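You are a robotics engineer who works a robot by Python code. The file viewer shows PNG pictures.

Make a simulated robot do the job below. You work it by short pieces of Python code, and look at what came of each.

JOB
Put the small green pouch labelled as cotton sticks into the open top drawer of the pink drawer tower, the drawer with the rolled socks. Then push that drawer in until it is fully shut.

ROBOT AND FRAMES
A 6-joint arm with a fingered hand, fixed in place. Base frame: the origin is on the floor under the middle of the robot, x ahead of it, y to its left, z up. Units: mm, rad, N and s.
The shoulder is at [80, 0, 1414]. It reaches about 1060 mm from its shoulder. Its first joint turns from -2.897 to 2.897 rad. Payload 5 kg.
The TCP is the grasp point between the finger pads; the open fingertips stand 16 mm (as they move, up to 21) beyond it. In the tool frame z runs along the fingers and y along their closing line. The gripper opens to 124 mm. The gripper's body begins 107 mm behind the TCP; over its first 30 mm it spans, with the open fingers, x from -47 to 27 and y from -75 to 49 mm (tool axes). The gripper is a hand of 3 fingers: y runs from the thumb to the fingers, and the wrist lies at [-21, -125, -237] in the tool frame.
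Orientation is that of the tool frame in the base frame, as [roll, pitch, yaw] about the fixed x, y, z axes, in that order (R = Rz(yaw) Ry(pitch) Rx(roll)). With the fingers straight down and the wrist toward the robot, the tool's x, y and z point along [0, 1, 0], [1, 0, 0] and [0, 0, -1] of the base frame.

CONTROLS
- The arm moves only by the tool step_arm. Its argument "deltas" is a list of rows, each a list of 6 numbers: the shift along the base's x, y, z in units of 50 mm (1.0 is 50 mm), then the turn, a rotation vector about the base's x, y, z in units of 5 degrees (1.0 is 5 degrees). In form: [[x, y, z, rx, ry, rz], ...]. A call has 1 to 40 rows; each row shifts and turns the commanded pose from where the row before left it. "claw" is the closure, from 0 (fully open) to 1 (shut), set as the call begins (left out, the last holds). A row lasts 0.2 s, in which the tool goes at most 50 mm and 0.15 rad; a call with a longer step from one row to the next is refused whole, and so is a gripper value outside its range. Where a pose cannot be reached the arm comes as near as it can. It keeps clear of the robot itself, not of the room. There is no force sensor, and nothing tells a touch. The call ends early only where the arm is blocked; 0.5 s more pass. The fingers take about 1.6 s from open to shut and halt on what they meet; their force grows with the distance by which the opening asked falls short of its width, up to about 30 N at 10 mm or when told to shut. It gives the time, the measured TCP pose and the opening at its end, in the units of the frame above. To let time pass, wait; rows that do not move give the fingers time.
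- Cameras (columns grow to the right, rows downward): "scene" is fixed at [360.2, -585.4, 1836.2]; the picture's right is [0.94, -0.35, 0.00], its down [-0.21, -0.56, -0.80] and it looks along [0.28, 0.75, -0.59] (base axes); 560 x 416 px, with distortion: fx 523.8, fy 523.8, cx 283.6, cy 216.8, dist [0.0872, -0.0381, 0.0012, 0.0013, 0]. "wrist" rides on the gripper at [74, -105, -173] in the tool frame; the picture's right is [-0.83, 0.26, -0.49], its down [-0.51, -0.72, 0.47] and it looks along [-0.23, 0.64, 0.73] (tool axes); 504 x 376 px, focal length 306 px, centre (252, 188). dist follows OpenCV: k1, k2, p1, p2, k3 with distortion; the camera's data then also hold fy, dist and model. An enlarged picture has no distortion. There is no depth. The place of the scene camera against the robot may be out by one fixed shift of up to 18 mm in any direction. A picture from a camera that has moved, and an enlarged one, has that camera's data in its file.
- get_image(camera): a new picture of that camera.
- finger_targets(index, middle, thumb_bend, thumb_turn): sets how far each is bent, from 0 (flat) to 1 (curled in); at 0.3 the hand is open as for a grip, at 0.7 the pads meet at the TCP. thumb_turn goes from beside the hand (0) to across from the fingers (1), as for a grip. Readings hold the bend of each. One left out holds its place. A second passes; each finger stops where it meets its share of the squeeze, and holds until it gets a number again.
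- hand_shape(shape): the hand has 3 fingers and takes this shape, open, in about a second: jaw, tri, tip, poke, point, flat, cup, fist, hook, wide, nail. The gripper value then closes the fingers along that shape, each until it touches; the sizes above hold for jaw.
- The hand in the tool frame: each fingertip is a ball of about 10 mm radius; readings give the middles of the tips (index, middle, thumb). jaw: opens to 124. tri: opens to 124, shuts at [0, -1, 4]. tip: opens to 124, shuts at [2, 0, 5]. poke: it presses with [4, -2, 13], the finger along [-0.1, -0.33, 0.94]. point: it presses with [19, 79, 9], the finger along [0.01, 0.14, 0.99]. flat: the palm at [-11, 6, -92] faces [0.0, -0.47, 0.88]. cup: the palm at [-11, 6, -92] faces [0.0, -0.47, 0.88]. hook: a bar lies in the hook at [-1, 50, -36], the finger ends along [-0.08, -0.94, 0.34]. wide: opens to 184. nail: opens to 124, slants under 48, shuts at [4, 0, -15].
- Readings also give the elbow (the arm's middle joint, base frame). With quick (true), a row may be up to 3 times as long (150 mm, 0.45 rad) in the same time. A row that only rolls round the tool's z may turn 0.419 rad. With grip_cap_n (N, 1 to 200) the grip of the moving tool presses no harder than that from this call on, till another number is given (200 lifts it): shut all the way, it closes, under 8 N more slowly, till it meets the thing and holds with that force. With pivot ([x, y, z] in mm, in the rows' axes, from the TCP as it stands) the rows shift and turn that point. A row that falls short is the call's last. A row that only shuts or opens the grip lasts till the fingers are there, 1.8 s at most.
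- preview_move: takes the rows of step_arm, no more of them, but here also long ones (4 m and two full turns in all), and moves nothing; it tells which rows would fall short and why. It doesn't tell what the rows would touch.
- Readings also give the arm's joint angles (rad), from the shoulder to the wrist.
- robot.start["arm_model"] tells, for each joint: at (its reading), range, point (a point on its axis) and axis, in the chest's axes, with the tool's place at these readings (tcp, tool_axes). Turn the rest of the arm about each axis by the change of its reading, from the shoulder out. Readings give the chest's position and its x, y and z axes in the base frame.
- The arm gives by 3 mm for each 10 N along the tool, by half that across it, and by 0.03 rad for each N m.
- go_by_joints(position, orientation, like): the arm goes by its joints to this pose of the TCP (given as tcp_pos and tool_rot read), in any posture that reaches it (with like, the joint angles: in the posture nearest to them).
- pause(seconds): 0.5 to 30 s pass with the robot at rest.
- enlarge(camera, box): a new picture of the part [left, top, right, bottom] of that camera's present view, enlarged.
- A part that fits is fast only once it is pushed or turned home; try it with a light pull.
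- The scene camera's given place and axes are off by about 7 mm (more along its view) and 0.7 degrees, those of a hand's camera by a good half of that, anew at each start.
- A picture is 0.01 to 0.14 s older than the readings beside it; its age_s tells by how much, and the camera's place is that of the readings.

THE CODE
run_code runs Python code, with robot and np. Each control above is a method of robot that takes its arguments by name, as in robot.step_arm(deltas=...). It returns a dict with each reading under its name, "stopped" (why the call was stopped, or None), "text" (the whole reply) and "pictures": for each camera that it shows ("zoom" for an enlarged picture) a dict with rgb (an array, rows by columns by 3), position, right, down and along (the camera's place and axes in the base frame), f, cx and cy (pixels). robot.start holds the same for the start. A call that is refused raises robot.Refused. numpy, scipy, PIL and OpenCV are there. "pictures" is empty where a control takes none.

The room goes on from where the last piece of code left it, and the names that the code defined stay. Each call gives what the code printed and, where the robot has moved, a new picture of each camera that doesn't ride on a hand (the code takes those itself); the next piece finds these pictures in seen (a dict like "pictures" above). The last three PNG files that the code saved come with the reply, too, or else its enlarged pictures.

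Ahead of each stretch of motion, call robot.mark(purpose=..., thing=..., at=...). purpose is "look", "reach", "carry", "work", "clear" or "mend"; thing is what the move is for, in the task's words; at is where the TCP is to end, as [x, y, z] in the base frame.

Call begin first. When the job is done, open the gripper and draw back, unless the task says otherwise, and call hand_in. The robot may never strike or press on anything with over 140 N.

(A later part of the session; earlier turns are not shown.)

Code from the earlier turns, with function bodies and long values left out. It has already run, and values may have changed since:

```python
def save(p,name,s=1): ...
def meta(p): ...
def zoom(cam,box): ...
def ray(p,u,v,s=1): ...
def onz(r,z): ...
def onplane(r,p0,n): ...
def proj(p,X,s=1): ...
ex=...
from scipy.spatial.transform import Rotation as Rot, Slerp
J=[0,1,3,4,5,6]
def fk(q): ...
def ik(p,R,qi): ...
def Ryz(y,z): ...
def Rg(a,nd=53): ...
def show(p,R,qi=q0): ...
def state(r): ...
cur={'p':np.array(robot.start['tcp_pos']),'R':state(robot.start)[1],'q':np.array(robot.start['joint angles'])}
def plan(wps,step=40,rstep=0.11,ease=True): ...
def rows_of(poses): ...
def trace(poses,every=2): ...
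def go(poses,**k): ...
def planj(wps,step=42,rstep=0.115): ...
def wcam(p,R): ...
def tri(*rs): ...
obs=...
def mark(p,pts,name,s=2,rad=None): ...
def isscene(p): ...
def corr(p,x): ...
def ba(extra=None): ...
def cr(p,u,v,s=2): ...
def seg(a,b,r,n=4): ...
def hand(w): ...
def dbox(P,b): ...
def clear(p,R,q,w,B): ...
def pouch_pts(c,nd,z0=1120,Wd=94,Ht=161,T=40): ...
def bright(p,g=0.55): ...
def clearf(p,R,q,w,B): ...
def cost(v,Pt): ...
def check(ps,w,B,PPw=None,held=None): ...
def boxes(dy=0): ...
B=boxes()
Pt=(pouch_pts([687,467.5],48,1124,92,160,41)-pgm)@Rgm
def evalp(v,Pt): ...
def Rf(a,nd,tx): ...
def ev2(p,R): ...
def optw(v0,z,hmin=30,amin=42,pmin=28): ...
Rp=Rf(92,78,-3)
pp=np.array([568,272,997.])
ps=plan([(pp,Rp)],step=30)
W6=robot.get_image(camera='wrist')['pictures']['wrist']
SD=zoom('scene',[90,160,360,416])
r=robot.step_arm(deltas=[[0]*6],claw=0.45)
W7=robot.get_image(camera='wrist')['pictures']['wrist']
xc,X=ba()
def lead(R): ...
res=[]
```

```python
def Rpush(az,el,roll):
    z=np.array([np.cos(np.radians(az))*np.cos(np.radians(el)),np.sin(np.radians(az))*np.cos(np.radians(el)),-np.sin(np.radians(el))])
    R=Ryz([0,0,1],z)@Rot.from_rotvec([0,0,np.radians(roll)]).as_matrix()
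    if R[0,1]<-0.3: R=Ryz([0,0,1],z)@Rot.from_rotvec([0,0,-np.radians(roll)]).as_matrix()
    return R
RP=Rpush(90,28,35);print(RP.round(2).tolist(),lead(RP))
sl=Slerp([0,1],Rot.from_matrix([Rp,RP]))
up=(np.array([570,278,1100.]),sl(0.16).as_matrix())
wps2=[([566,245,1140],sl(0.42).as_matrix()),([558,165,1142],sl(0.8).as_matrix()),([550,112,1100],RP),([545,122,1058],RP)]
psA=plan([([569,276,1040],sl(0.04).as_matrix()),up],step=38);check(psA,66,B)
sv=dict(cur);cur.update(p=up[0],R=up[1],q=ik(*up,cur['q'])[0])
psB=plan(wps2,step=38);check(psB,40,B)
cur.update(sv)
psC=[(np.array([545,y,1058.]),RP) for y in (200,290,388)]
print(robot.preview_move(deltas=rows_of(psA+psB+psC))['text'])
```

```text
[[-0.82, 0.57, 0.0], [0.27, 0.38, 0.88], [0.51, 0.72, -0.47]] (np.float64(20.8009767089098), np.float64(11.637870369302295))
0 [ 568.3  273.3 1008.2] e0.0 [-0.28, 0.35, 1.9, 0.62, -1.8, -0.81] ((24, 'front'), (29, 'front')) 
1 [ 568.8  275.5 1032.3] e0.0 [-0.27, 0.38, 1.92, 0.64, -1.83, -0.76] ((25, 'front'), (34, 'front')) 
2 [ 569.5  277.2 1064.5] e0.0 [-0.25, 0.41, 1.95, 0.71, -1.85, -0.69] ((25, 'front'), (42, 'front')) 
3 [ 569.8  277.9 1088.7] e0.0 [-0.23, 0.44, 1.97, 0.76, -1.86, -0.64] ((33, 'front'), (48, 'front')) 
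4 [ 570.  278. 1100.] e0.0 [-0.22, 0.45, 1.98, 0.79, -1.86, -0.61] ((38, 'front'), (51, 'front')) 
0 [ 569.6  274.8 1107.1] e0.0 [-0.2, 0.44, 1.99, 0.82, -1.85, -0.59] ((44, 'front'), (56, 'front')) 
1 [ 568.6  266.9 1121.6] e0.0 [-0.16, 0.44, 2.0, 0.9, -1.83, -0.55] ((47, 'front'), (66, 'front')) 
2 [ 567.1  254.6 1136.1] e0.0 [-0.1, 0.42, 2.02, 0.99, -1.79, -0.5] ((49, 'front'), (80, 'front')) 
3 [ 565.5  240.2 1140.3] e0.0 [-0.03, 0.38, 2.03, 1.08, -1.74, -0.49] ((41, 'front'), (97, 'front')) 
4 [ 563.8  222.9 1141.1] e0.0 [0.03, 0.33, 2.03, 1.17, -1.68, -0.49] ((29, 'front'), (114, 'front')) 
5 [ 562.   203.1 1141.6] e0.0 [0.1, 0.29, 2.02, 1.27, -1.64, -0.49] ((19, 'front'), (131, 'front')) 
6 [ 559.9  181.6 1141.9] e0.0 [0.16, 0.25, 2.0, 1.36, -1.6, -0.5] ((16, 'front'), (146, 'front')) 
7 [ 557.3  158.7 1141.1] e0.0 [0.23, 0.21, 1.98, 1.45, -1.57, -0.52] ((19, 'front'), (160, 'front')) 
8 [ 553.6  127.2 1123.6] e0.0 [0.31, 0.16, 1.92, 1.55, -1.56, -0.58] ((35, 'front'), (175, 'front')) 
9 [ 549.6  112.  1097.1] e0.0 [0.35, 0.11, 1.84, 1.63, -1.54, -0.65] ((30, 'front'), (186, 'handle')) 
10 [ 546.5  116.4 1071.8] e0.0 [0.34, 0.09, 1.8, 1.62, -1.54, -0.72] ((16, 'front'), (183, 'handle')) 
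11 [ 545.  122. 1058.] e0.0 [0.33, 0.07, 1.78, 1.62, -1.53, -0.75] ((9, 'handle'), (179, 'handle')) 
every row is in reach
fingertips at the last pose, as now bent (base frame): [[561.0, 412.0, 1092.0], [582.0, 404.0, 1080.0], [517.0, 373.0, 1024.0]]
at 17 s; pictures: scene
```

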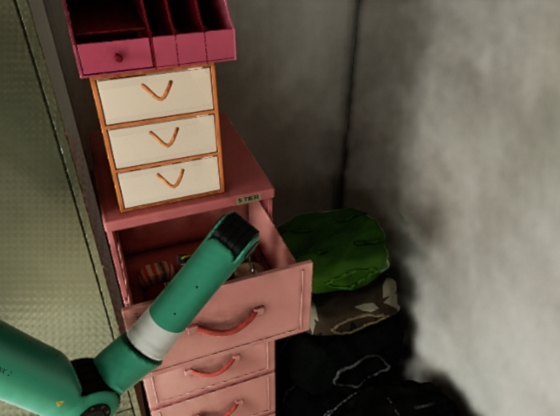

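```python
robot.mark(purpose='clear',thing='green pouch in the drawer',at=[570,278,1100])
r=go(psA)
W8=robot.get_image(camera='wrist')['pictures']['wrist'];save(bright(W8,0.7),'w.png',2)
```

```text
t: 18.1
tcp_pos: [568.6, 278.3, 1100.6]
tool_rot: [2.942, -0.04, 2.879]
grip_width: 66.2
shape: jaw
bend: [0.48, 0.48, 0.5, 1.0]
fingertips: [[8.9, 44.1, 4.8], [-16.2, 44.3, 4.3], [-0.2, -44.9, 3.1]]
joint angles: [-0.222, 0.442, 0.0, 1.986, 0.782, -1.864, -0.611]
elbow: [286.9, 45.5, 1053.7]
joints allow a turn about the tool's z of: [1.571, -0.349]
chest position: [0.1, 0.1, 1412.8]
chest axes: [[1.0, 0.0, -0.0001], [0.0, 1.0, 0.0], [0.0001, 0.0, 1.0]]
pos err [-1.4  0.3  0.6] rot err deg [-0.3 -0.2 -0. ]
at 18 s; pictures: scene, w.png
```

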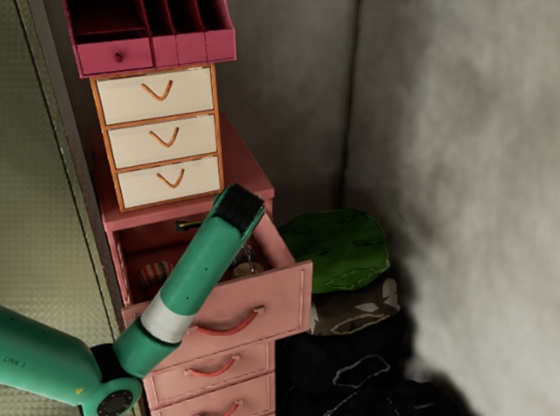

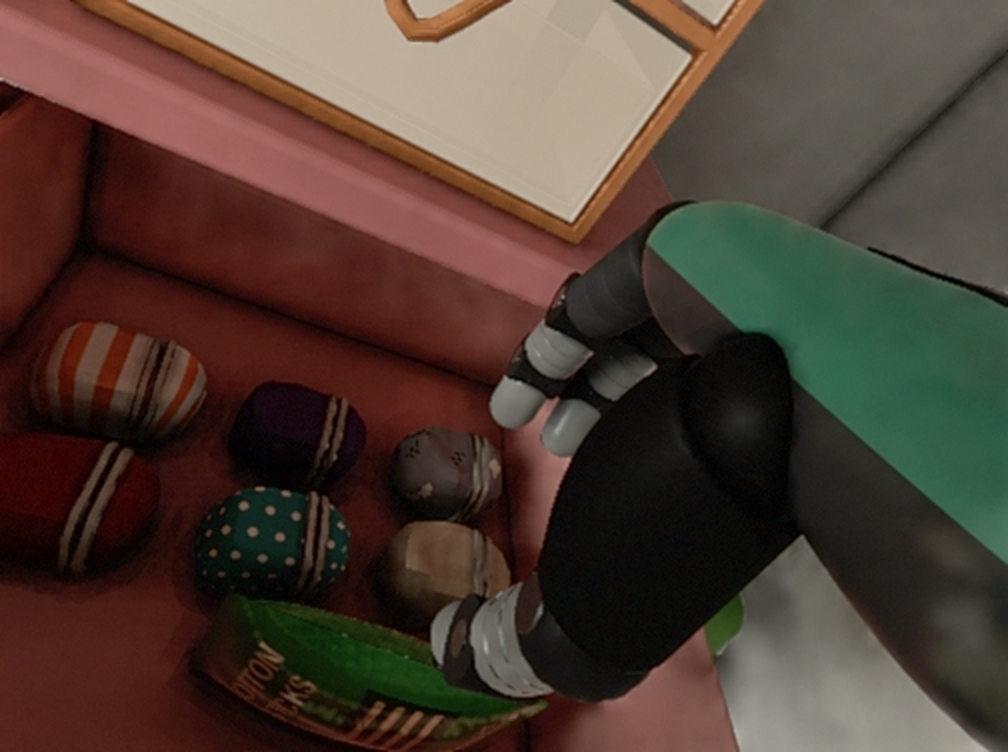

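```python
wps2=[([566,245,1148],sl(0.42).as_matrix()),([558,165,1154],sl(0.8).as_matrix()),([550,110,1108],RP),([545,120,1062],RP)]
psB=plan(wps2,step=38);check(psB,30,B)
robot.mark(purpose='reach',thing='front of the open top drawer',at=[545,120,1062])
r=go(psB,claw=1.0,grip_cap_n=30)
W9=robot.get_image(camera='wrist')['pictures']['wrist']
mark(corr(bright(W9,0.8),xc),[[720,165,1090],[620,165,1090],[520,165,1090],[720,165,882],X['lblTL'],X['lblTR']],'w.png')
SE=zoom('scene',[90,160,360,416]);save(SE,'z1.png',2)
```

```text
0 [ 569.6  274.8 1108.4] e0.0 [-0.2, 0.45, 1.99, 0.82, -1.85, -0.59] ((47, 'front'), (56, 'front')) 
1 [ 568.5  266.8 1125.6] e0.0 [-0.15, 0.44, 2.01, 0.9, -1.83, -0.54] ((52, 'front'), (65, 'front')) 
2 [ 567.1  254.3 1142.9] e0.0 [-0.09, 0.43, 2.03, 1.0, -1.8, -0.49] ((57, 'front'), (79, 'front')) 
3 [ 565.4  239.7 1149. ] e0.0 [-0.03, 0.39, 2.04, 1.09, -1.74, -0.47] ((51, 'front'), (95, 'front')) 
4 [ 563.7  222.2 1151.3] e0.0 [0.03, 0.35, 2.04, 1.18, -1.69, -0.46] ((41, 'front'), (113, 'front')) 
5 [ 561.9  202.2 1152.9] e0.0 [0.1, 0.31, 2.03, 1.27, -1.65, -0.47] ((33, 'front'), (129, 'front')) 
6 [ 559.7  180.4 1153.8] e0.0 [0.17, 0.26, 2.02, 1.37, -1.61, -0.47] ((31, 'front'), (145, 'front')) 
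7 [ 557.   156.4 1152.3] e0.0 [0.23, 0.22, 1.99, 1.46, -1.58, -0.49] ((32, 'front'), (159, 'front')) 
8 [ 553.2  123.3 1131.2] e0.0 [0.32, 0.17, 1.93, 1.56, -1.57, -0.56] ((39, 'front'), (176, 'front')) 
9 [ 549.2  110.1 1102.2] e0.0 [0.35, 0.12, 1.85, 1.63, -1.55, -0.64] ((34, 'front'), (186, 'front')) 
10 [ 546.4  114.4 1075.9] e0.0 [0.35, 0.09, 1.81, 1.63, -1.55, -0.71] ((20, 'front'), (184, 'handle')) 
11 [ 545.  120. 1062.] e0.0 [0.34, 0.08, 1.79, 1.62, -1.54, -0.74] ((14, 'front'), (180, 'handle')) 
t: 21.0
tcp_pos: [544.5, 120.2, 1061.4]
tool_rot: [2.148, -0.534, 2.821]
grip_width: 0.3
shape: jaw
bend: [0.7, 0.7, 0.71, 1.0]
fingertips: [[8.2, 6.7, 5.6], [-14.9, 8.6, 5.1], [-0.9, -10.8, 4.0]]
joint angles: [0.337, 0.073, 0.0, 1.792, 1.623, -1.538, -0.742]
elbow: [144.4, -20.9, 1002.7]
joints allow a turn about the tool's z of: [1.92, -0.873]
chest position: [0.0, 0.1, 1412.8]
chest axes: [[1.0, 0.0, 0.0], [0.0, 1.0, 0.0], [0.0, 0.0, 1.0]]
pos err [-0.5  0.2 -0.6] rot err deg [-0.   0.2 -0.1]
w.png [ 720  165 1090] 721.4 401.9
w.png [ 620  165 1090] 589.5 407.0
w.png [ 520  165 1090] 394.4 414.6
w.png [720 165 882] 722.7 768.9
w.png [ 626.9  398.5 1121.9] 397.6 355.6
w.png [ 686.7  398.4 1121.9] 462.5 356.9
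at 21 s; pictures: scene, w.png, z1.png
```

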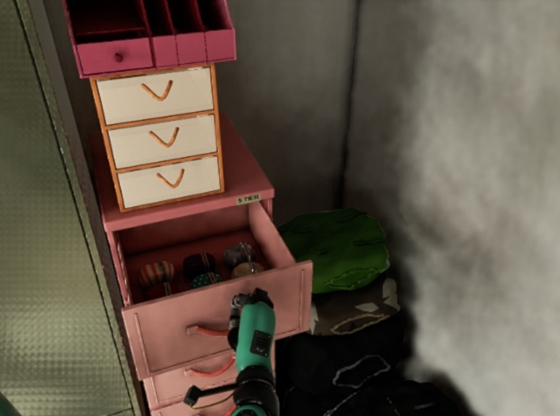

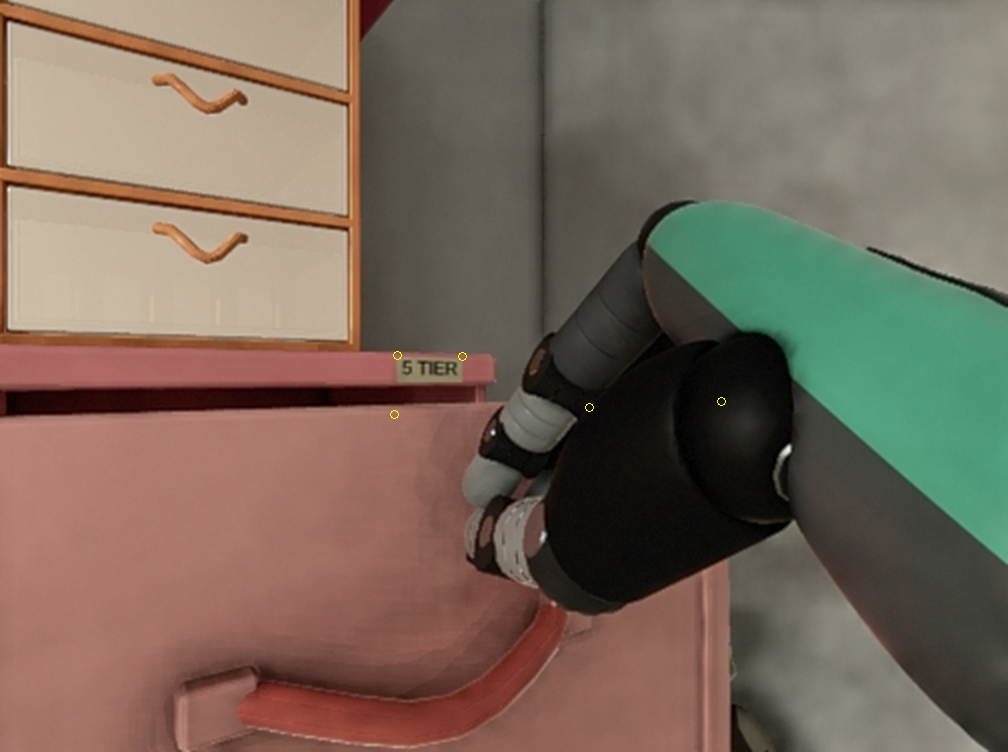

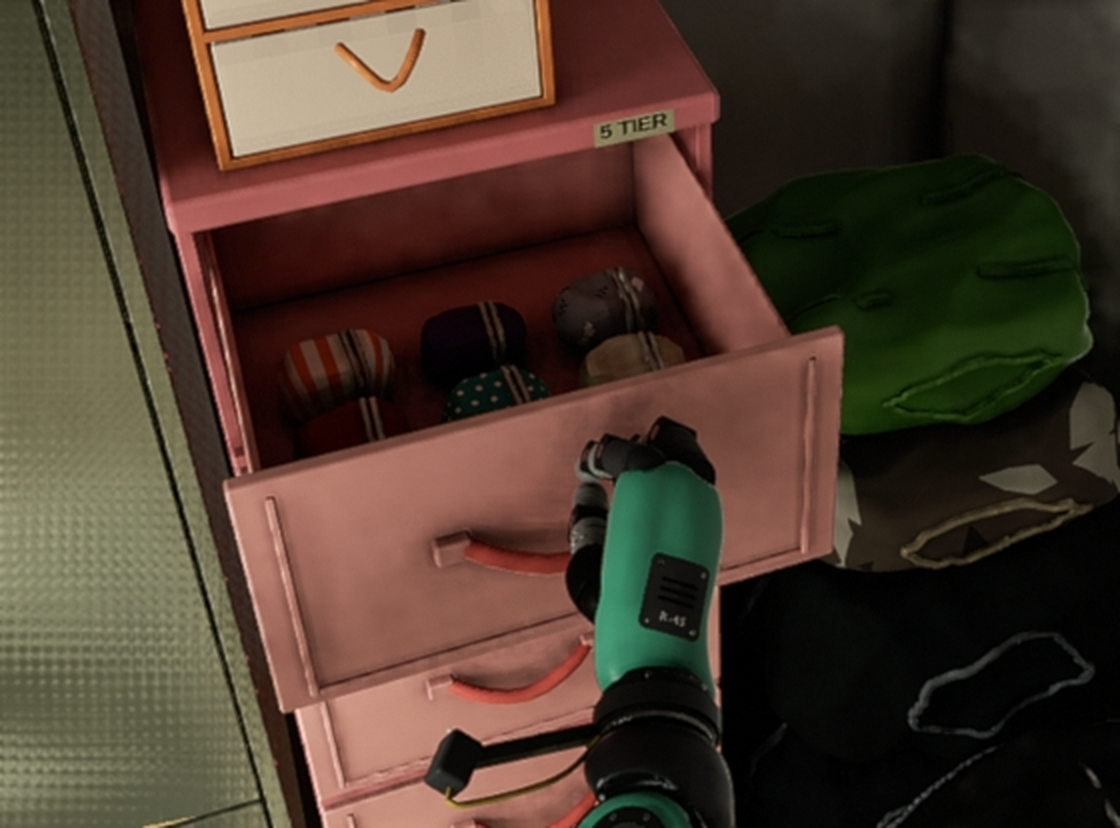

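```python
ys=[129,138,147,160,178,200,224,248,272,296,318,337,351,360,365]
ps=[(np.array([545,y,np.interp(y,[120,140],[1062,1052])]),RP) for y in ys]
robot.mark(purpose='work',thing='push the top drawer shut',at=[545,383,1052])
r=go(ps)
W10=robot.get_image(camera='wrist')['pictures']['wrist'];save(bright(W10,0.8),'w.png',2)
SF=zoom('scene',[90,160,360,416]);save(SF,'z1.png',2)
SG=zoom('scene',[220,175,320,300]);save(SG,'z2.png',2)
```

```text
t: 24.4
tcp_pos: [542.8, 364.8, 1051.7]
tool_rot: [2.151, -0.534, 2.824]
grip_width: 0.3
shape: jaw
bend: [0.71, 0.72, 0.71, 1.0]
fingertips: [[7.8, 5.4, 5.2], [-15.9, 2.5, 2.2], [-1.7, -5.7, 2.7]]
joint angles: [-0.243, 0.042, 0.0, 1.806, 1.454, -0.983, -0.742]
elbow: [134.9, 13.1, 1000.8]
joints allow a turn about the tool's z of: [2.269, -1.92]
chest position: [0.0, -0.0, 1412.8]
chest axes: [[1.0, 0.0, 0.0], [0.0, 1.0, 0.0001], [0.0, -0.0001, 1.0]]
pos err [-2.2 -0.2 -0.3] rot err deg [-0.2  0.2  0.1]
at 24 s; pictures: scene, w.png, z1.png, z2.png
```

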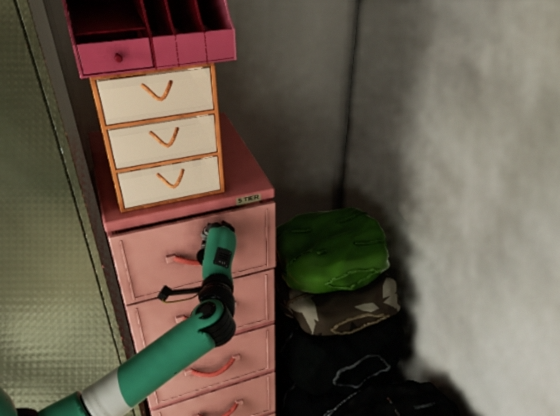

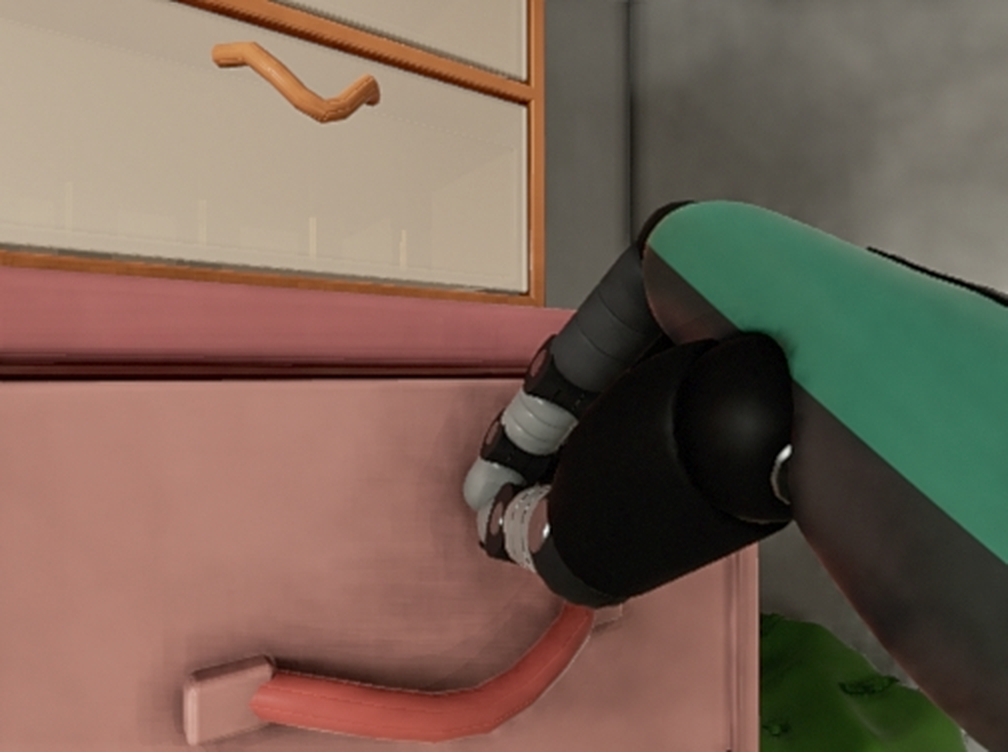

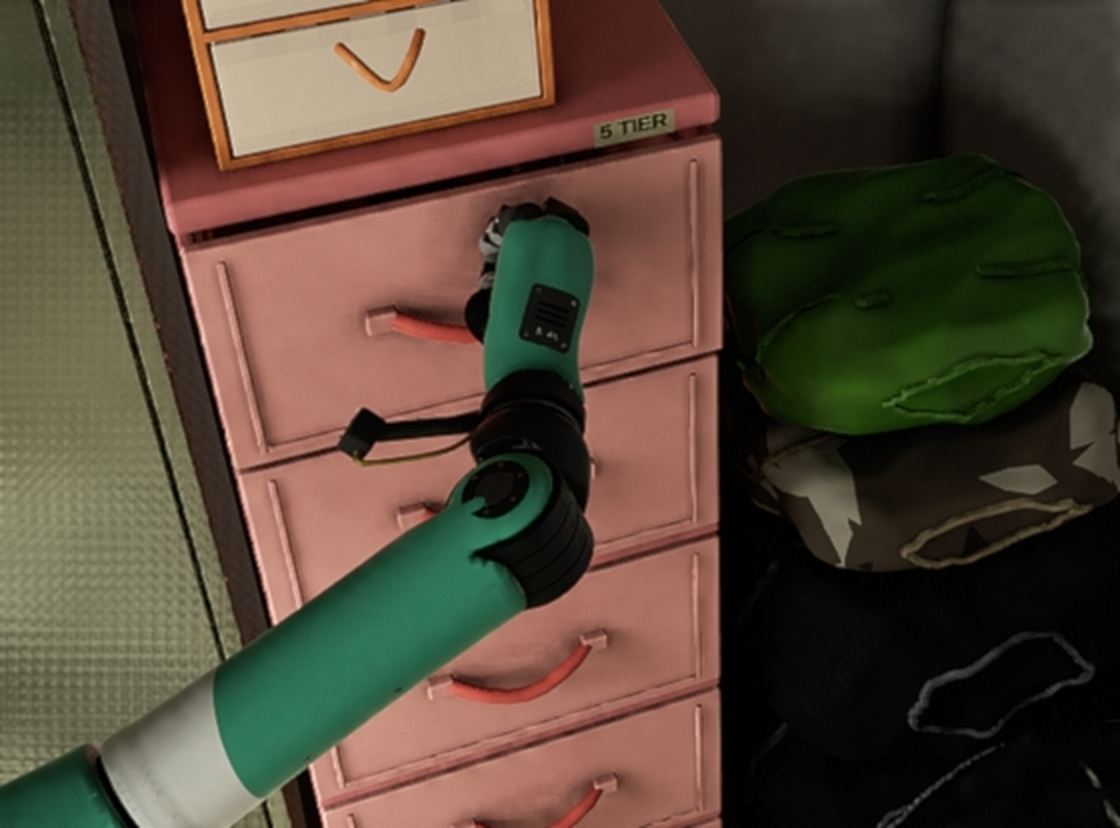

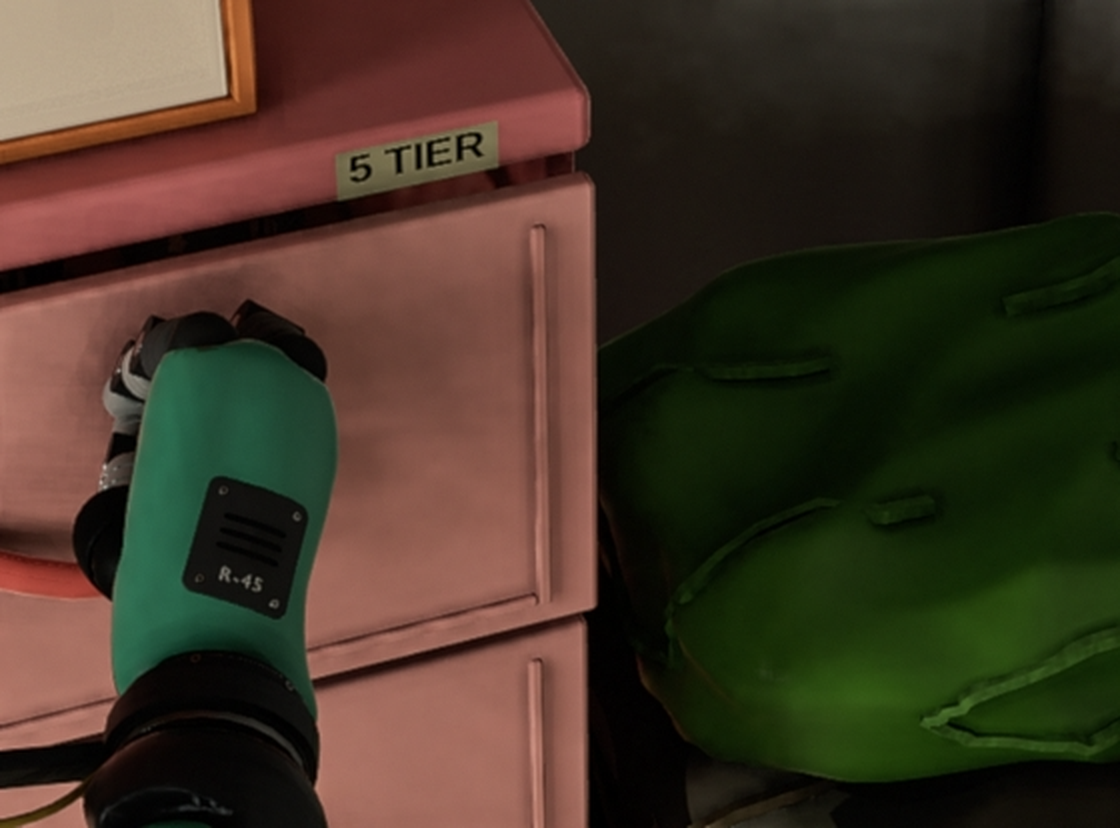

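```python
def edge_col(p,rows,c0,c1):
    im=p['rgb'].astype(float)[:,:,0];out=[]
    for v in rows:
        l=im[v-1:v+2,c0:c1].mean(0);g=-np.diff(l);i=g.argmax();w=np.clip(g[max(i-2,0):i+3],0,None)
        out.append(c0+max(i-2,0)+(w*np.arange(len(w))).sum()/w.sum()+0.5)
    return out
def gap(S):
    for nm,rows in (('top',[130,180,230,280]),('second',[335,360,385,405])):
        us=edge_col(S,rows,280,310)
        print(nm,[round(float(onplane(cr(S,u,v,1),[720.3,0,0],ex)[1]),1) for u,v in zip(us,rows)])
gap(SG)
print('bottom corner of top drawer',onz(cr(SG,596,607),881))
```

```text
top [390.5, 389.7, 389.9, 388.9]
second [400.6, 400.9, 401.2, 401.0]
bottom corner of top drawer [722.8 396.  881. ]
at 24 s; pictures: none, as the robot has not moved
```

```python
ps=[(np.array([545,y,1052.]),RP) for y in (369,373,376.5,378.5,380)]
robot.mark(purpose='work',thing='push the top drawer shut',at=[545,380,1052])
r=go(ps)
SG2=zoom('scene',[220,175,320,300]);save(SG2,'z2.png',2);gap(SG2)
SF=zoom('scene',[90,160,360,416]);save(SF,'z1.png',2)
```

```text
t: 25.6
tcp_pos: [543.7, 378.7, 1051.3]
tool_rot: [2.149, -0.533, 2.822]
grip_width: 0.3
shape: jaw
bend: [0.71, 0.72, 0.71, 1.0]
fingertips: [[8.5, 5.5, 3.8], [-15.9, 2.5, 2.2], [-1.7, -5.7, 2.7]]
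joint angles: [-0.274, 0.051, 0.0, 1.794, 1.445, -0.953, -0.742]
elbow: [139.2, 15.3, 1003.0]
joints allow a turn about the tool's z of: [2.269, -1.92]
chest position: [0.0, -0.1, 1412.8]
chest axes: [[1.0, 0.0, 0.0], [0.0, 1.0, 0.0002], [0.0, -0.0002, 1.0]]
pos err [-1.3 -1.3 -0.7] rot err deg [-0.1  0.1 -0. ]
top [403.2, 403.2, 401.5, 401.9]
second [400.7, 400.9, 401.1, 401.1]
at 26 s; pictures: scene, z2.png, z1.png
```

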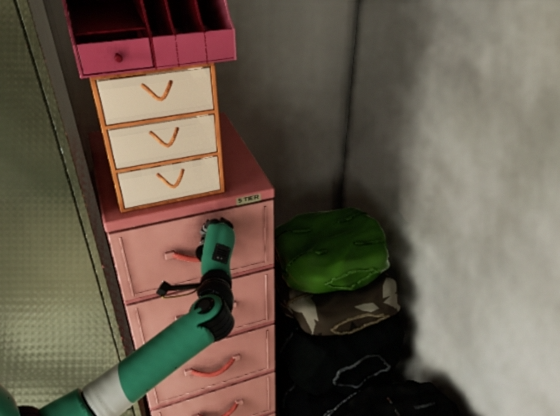

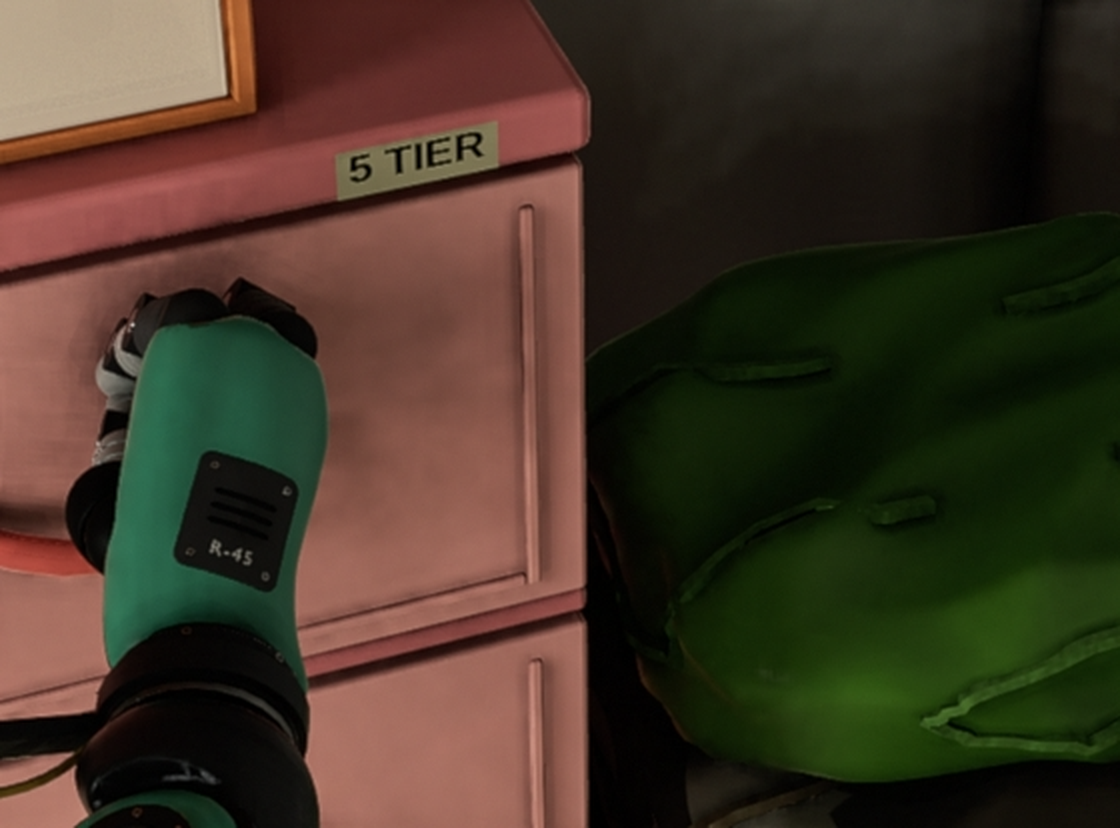

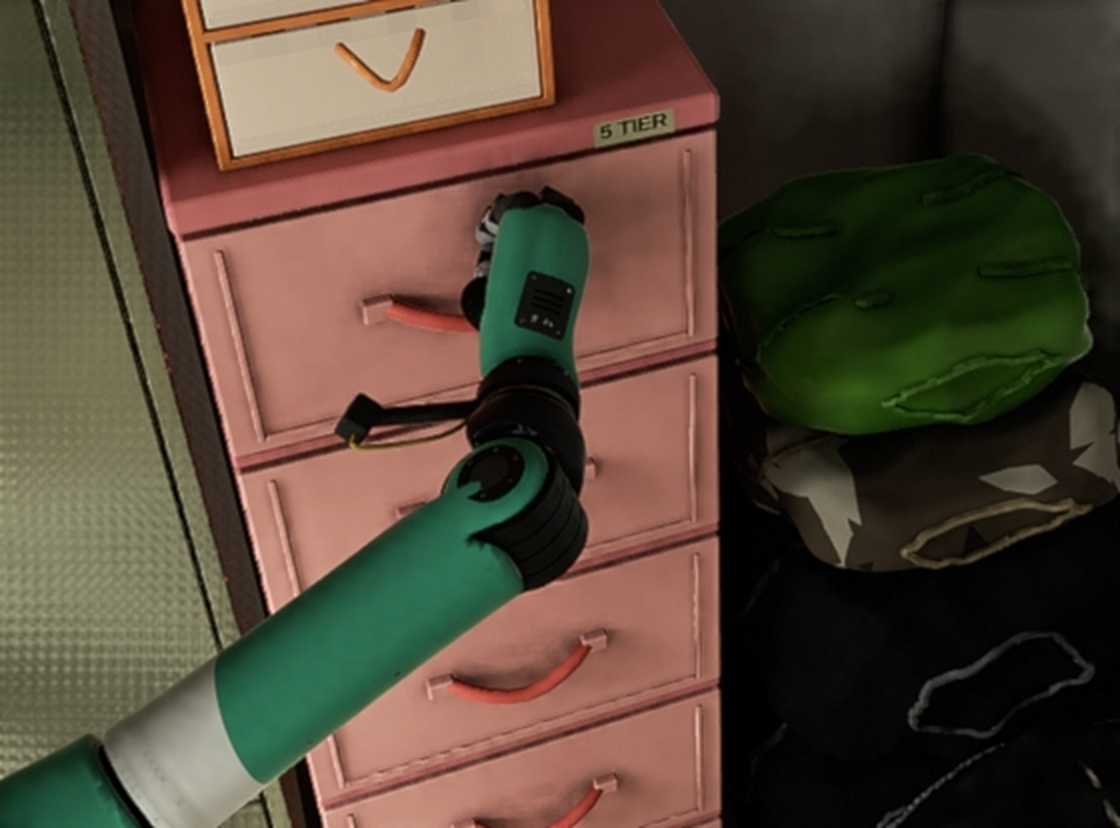

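```python
robot.mark(purpose='clear',thing='shut top drawer',at=[545,220,1075])
ps=[(np.array([545,y,z]),RP) for y,z in ((368,1053.),(345,1056),(320,1060))]
r=go(ps)
ps=[(np.array([545,y,z]),RP) for y,z in ((298,1063.),(272,1067),(248,1071),(230,1074),(220,1075))]
r=go(ps,claw=0.0)
SG3=zoom('scene',[220,175,320,300]);gap(SG3)
save(zoom('scene',[40,0,380,416]),'z1.png',2)
save(bright(robot.get_image(camera='wrist')['pictures']['wrist'],0.8),'w.png',2)
```

```text
t: 26.7
tcp_pos: [543.0, 319.3, 1060.4]
tool_rot: [2.149, -0.533, 2.82]
grip_width: 0.3
shape: jaw
bend: [0.71, 0.72, 0.71, 1.0]
fingertips: [[7.8, 5.2, 5.3], [-16.9, 2.7, 2.4], [-1.7, -5.7, 2.7]]
joint angles: [-0.136, 0.023, 0.0, 1.848, 1.477, -1.086, -0.728]
elbow: [129.5, 9.0, 1001.9]
joints allow a turn about the tool's z of: [2.094, -1.745]
chest position: [0.0, 0.1, 1412.8]
chest axes: [[1.0, 0.0, 0.0], [0.0, 1.0, 0.0], [0.0, 0.0, 1.0]]
pos err [-2.  -0.7  0.4] rot err deg [-0.1  0.1 -0.2]
t: 28.0
tcp_pos: [542.8, 219.1, 1073.7]
tool_rot: [2.149, -0.533, 2.822]
grip_width: 124.2
shape: jaw
bend: [0.3, 0.3, 0.3, 0.97]
fingertips: [[9.6, 71.3, 3.8], [-16.0, 71.8, 4.7], [0.2, -71.7, 1.8]]
joint angles: [0.108, 0.026, 0.0, 1.885, 1.545, -1.319, -0.702]
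elbow: [129.0, -4.4, 1002.7]
joints allow a turn about the tool's z of: [1.92, -1.222]
chest position: [0.0, 0.1, 1412.8]
chest axes: [[1.0, 0.0, 0.0], [0.0, 1.0, 0.0], [0.0, 0.0, 1.0]]
pos err [-2.2 -0.9 -1.3] rot err deg [-0.1  0.1 -0. ]
top [403.1, 403.2, 401.2, 401.8]
second [400.6, 400.9, 401.1, 401.0]
at 28 s; pictures: scene, z1.png, w.png
```

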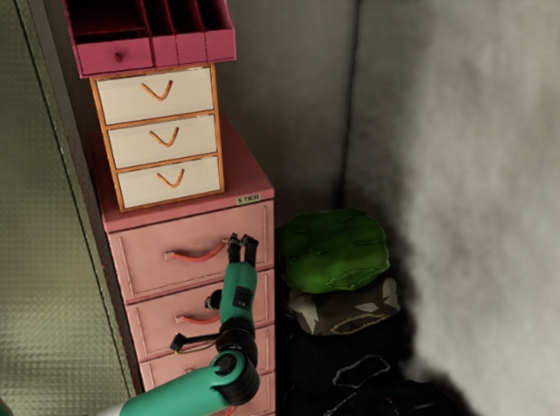

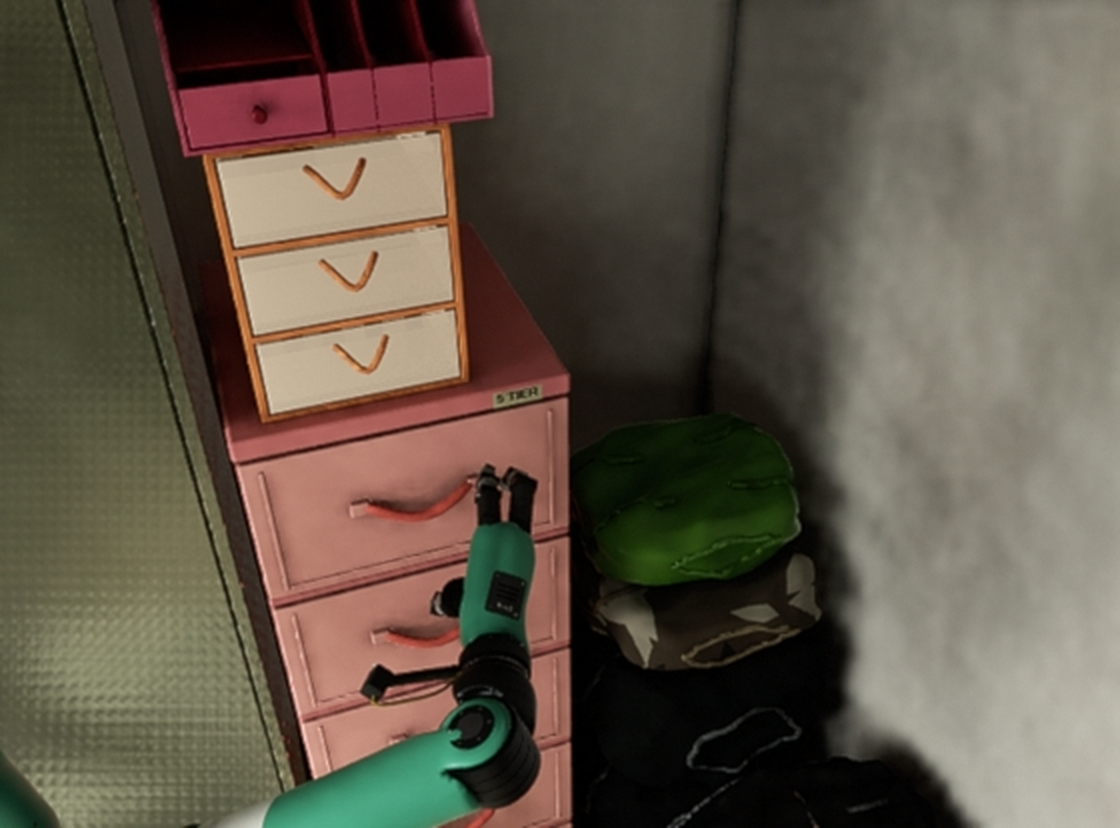

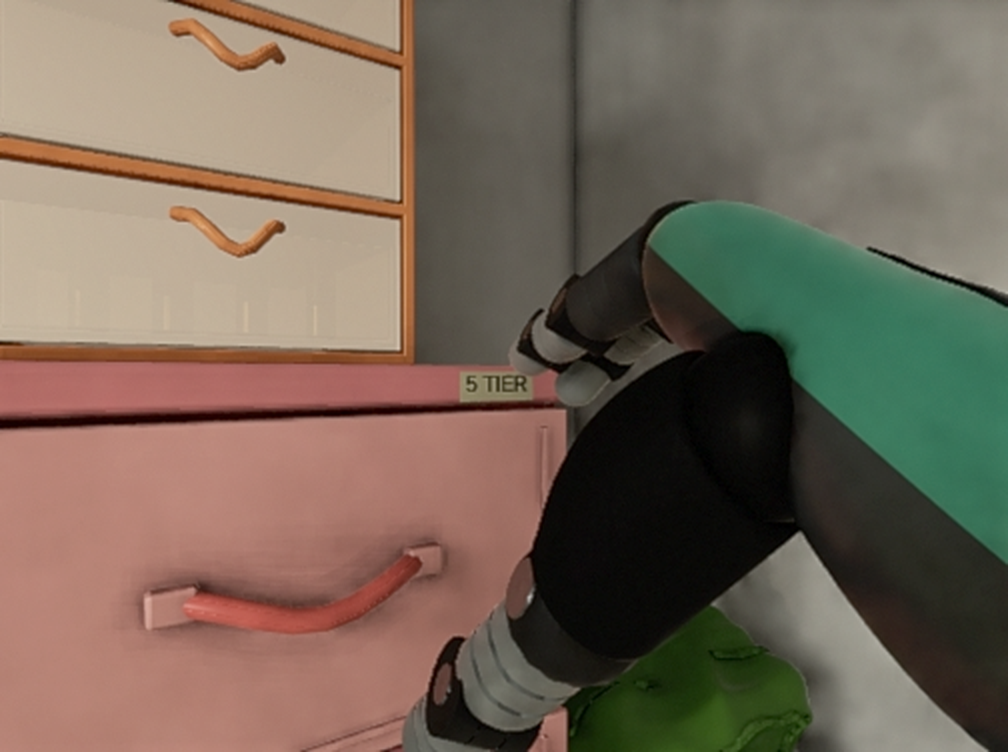

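Request:
hand_in()

```text
Handed in.
```

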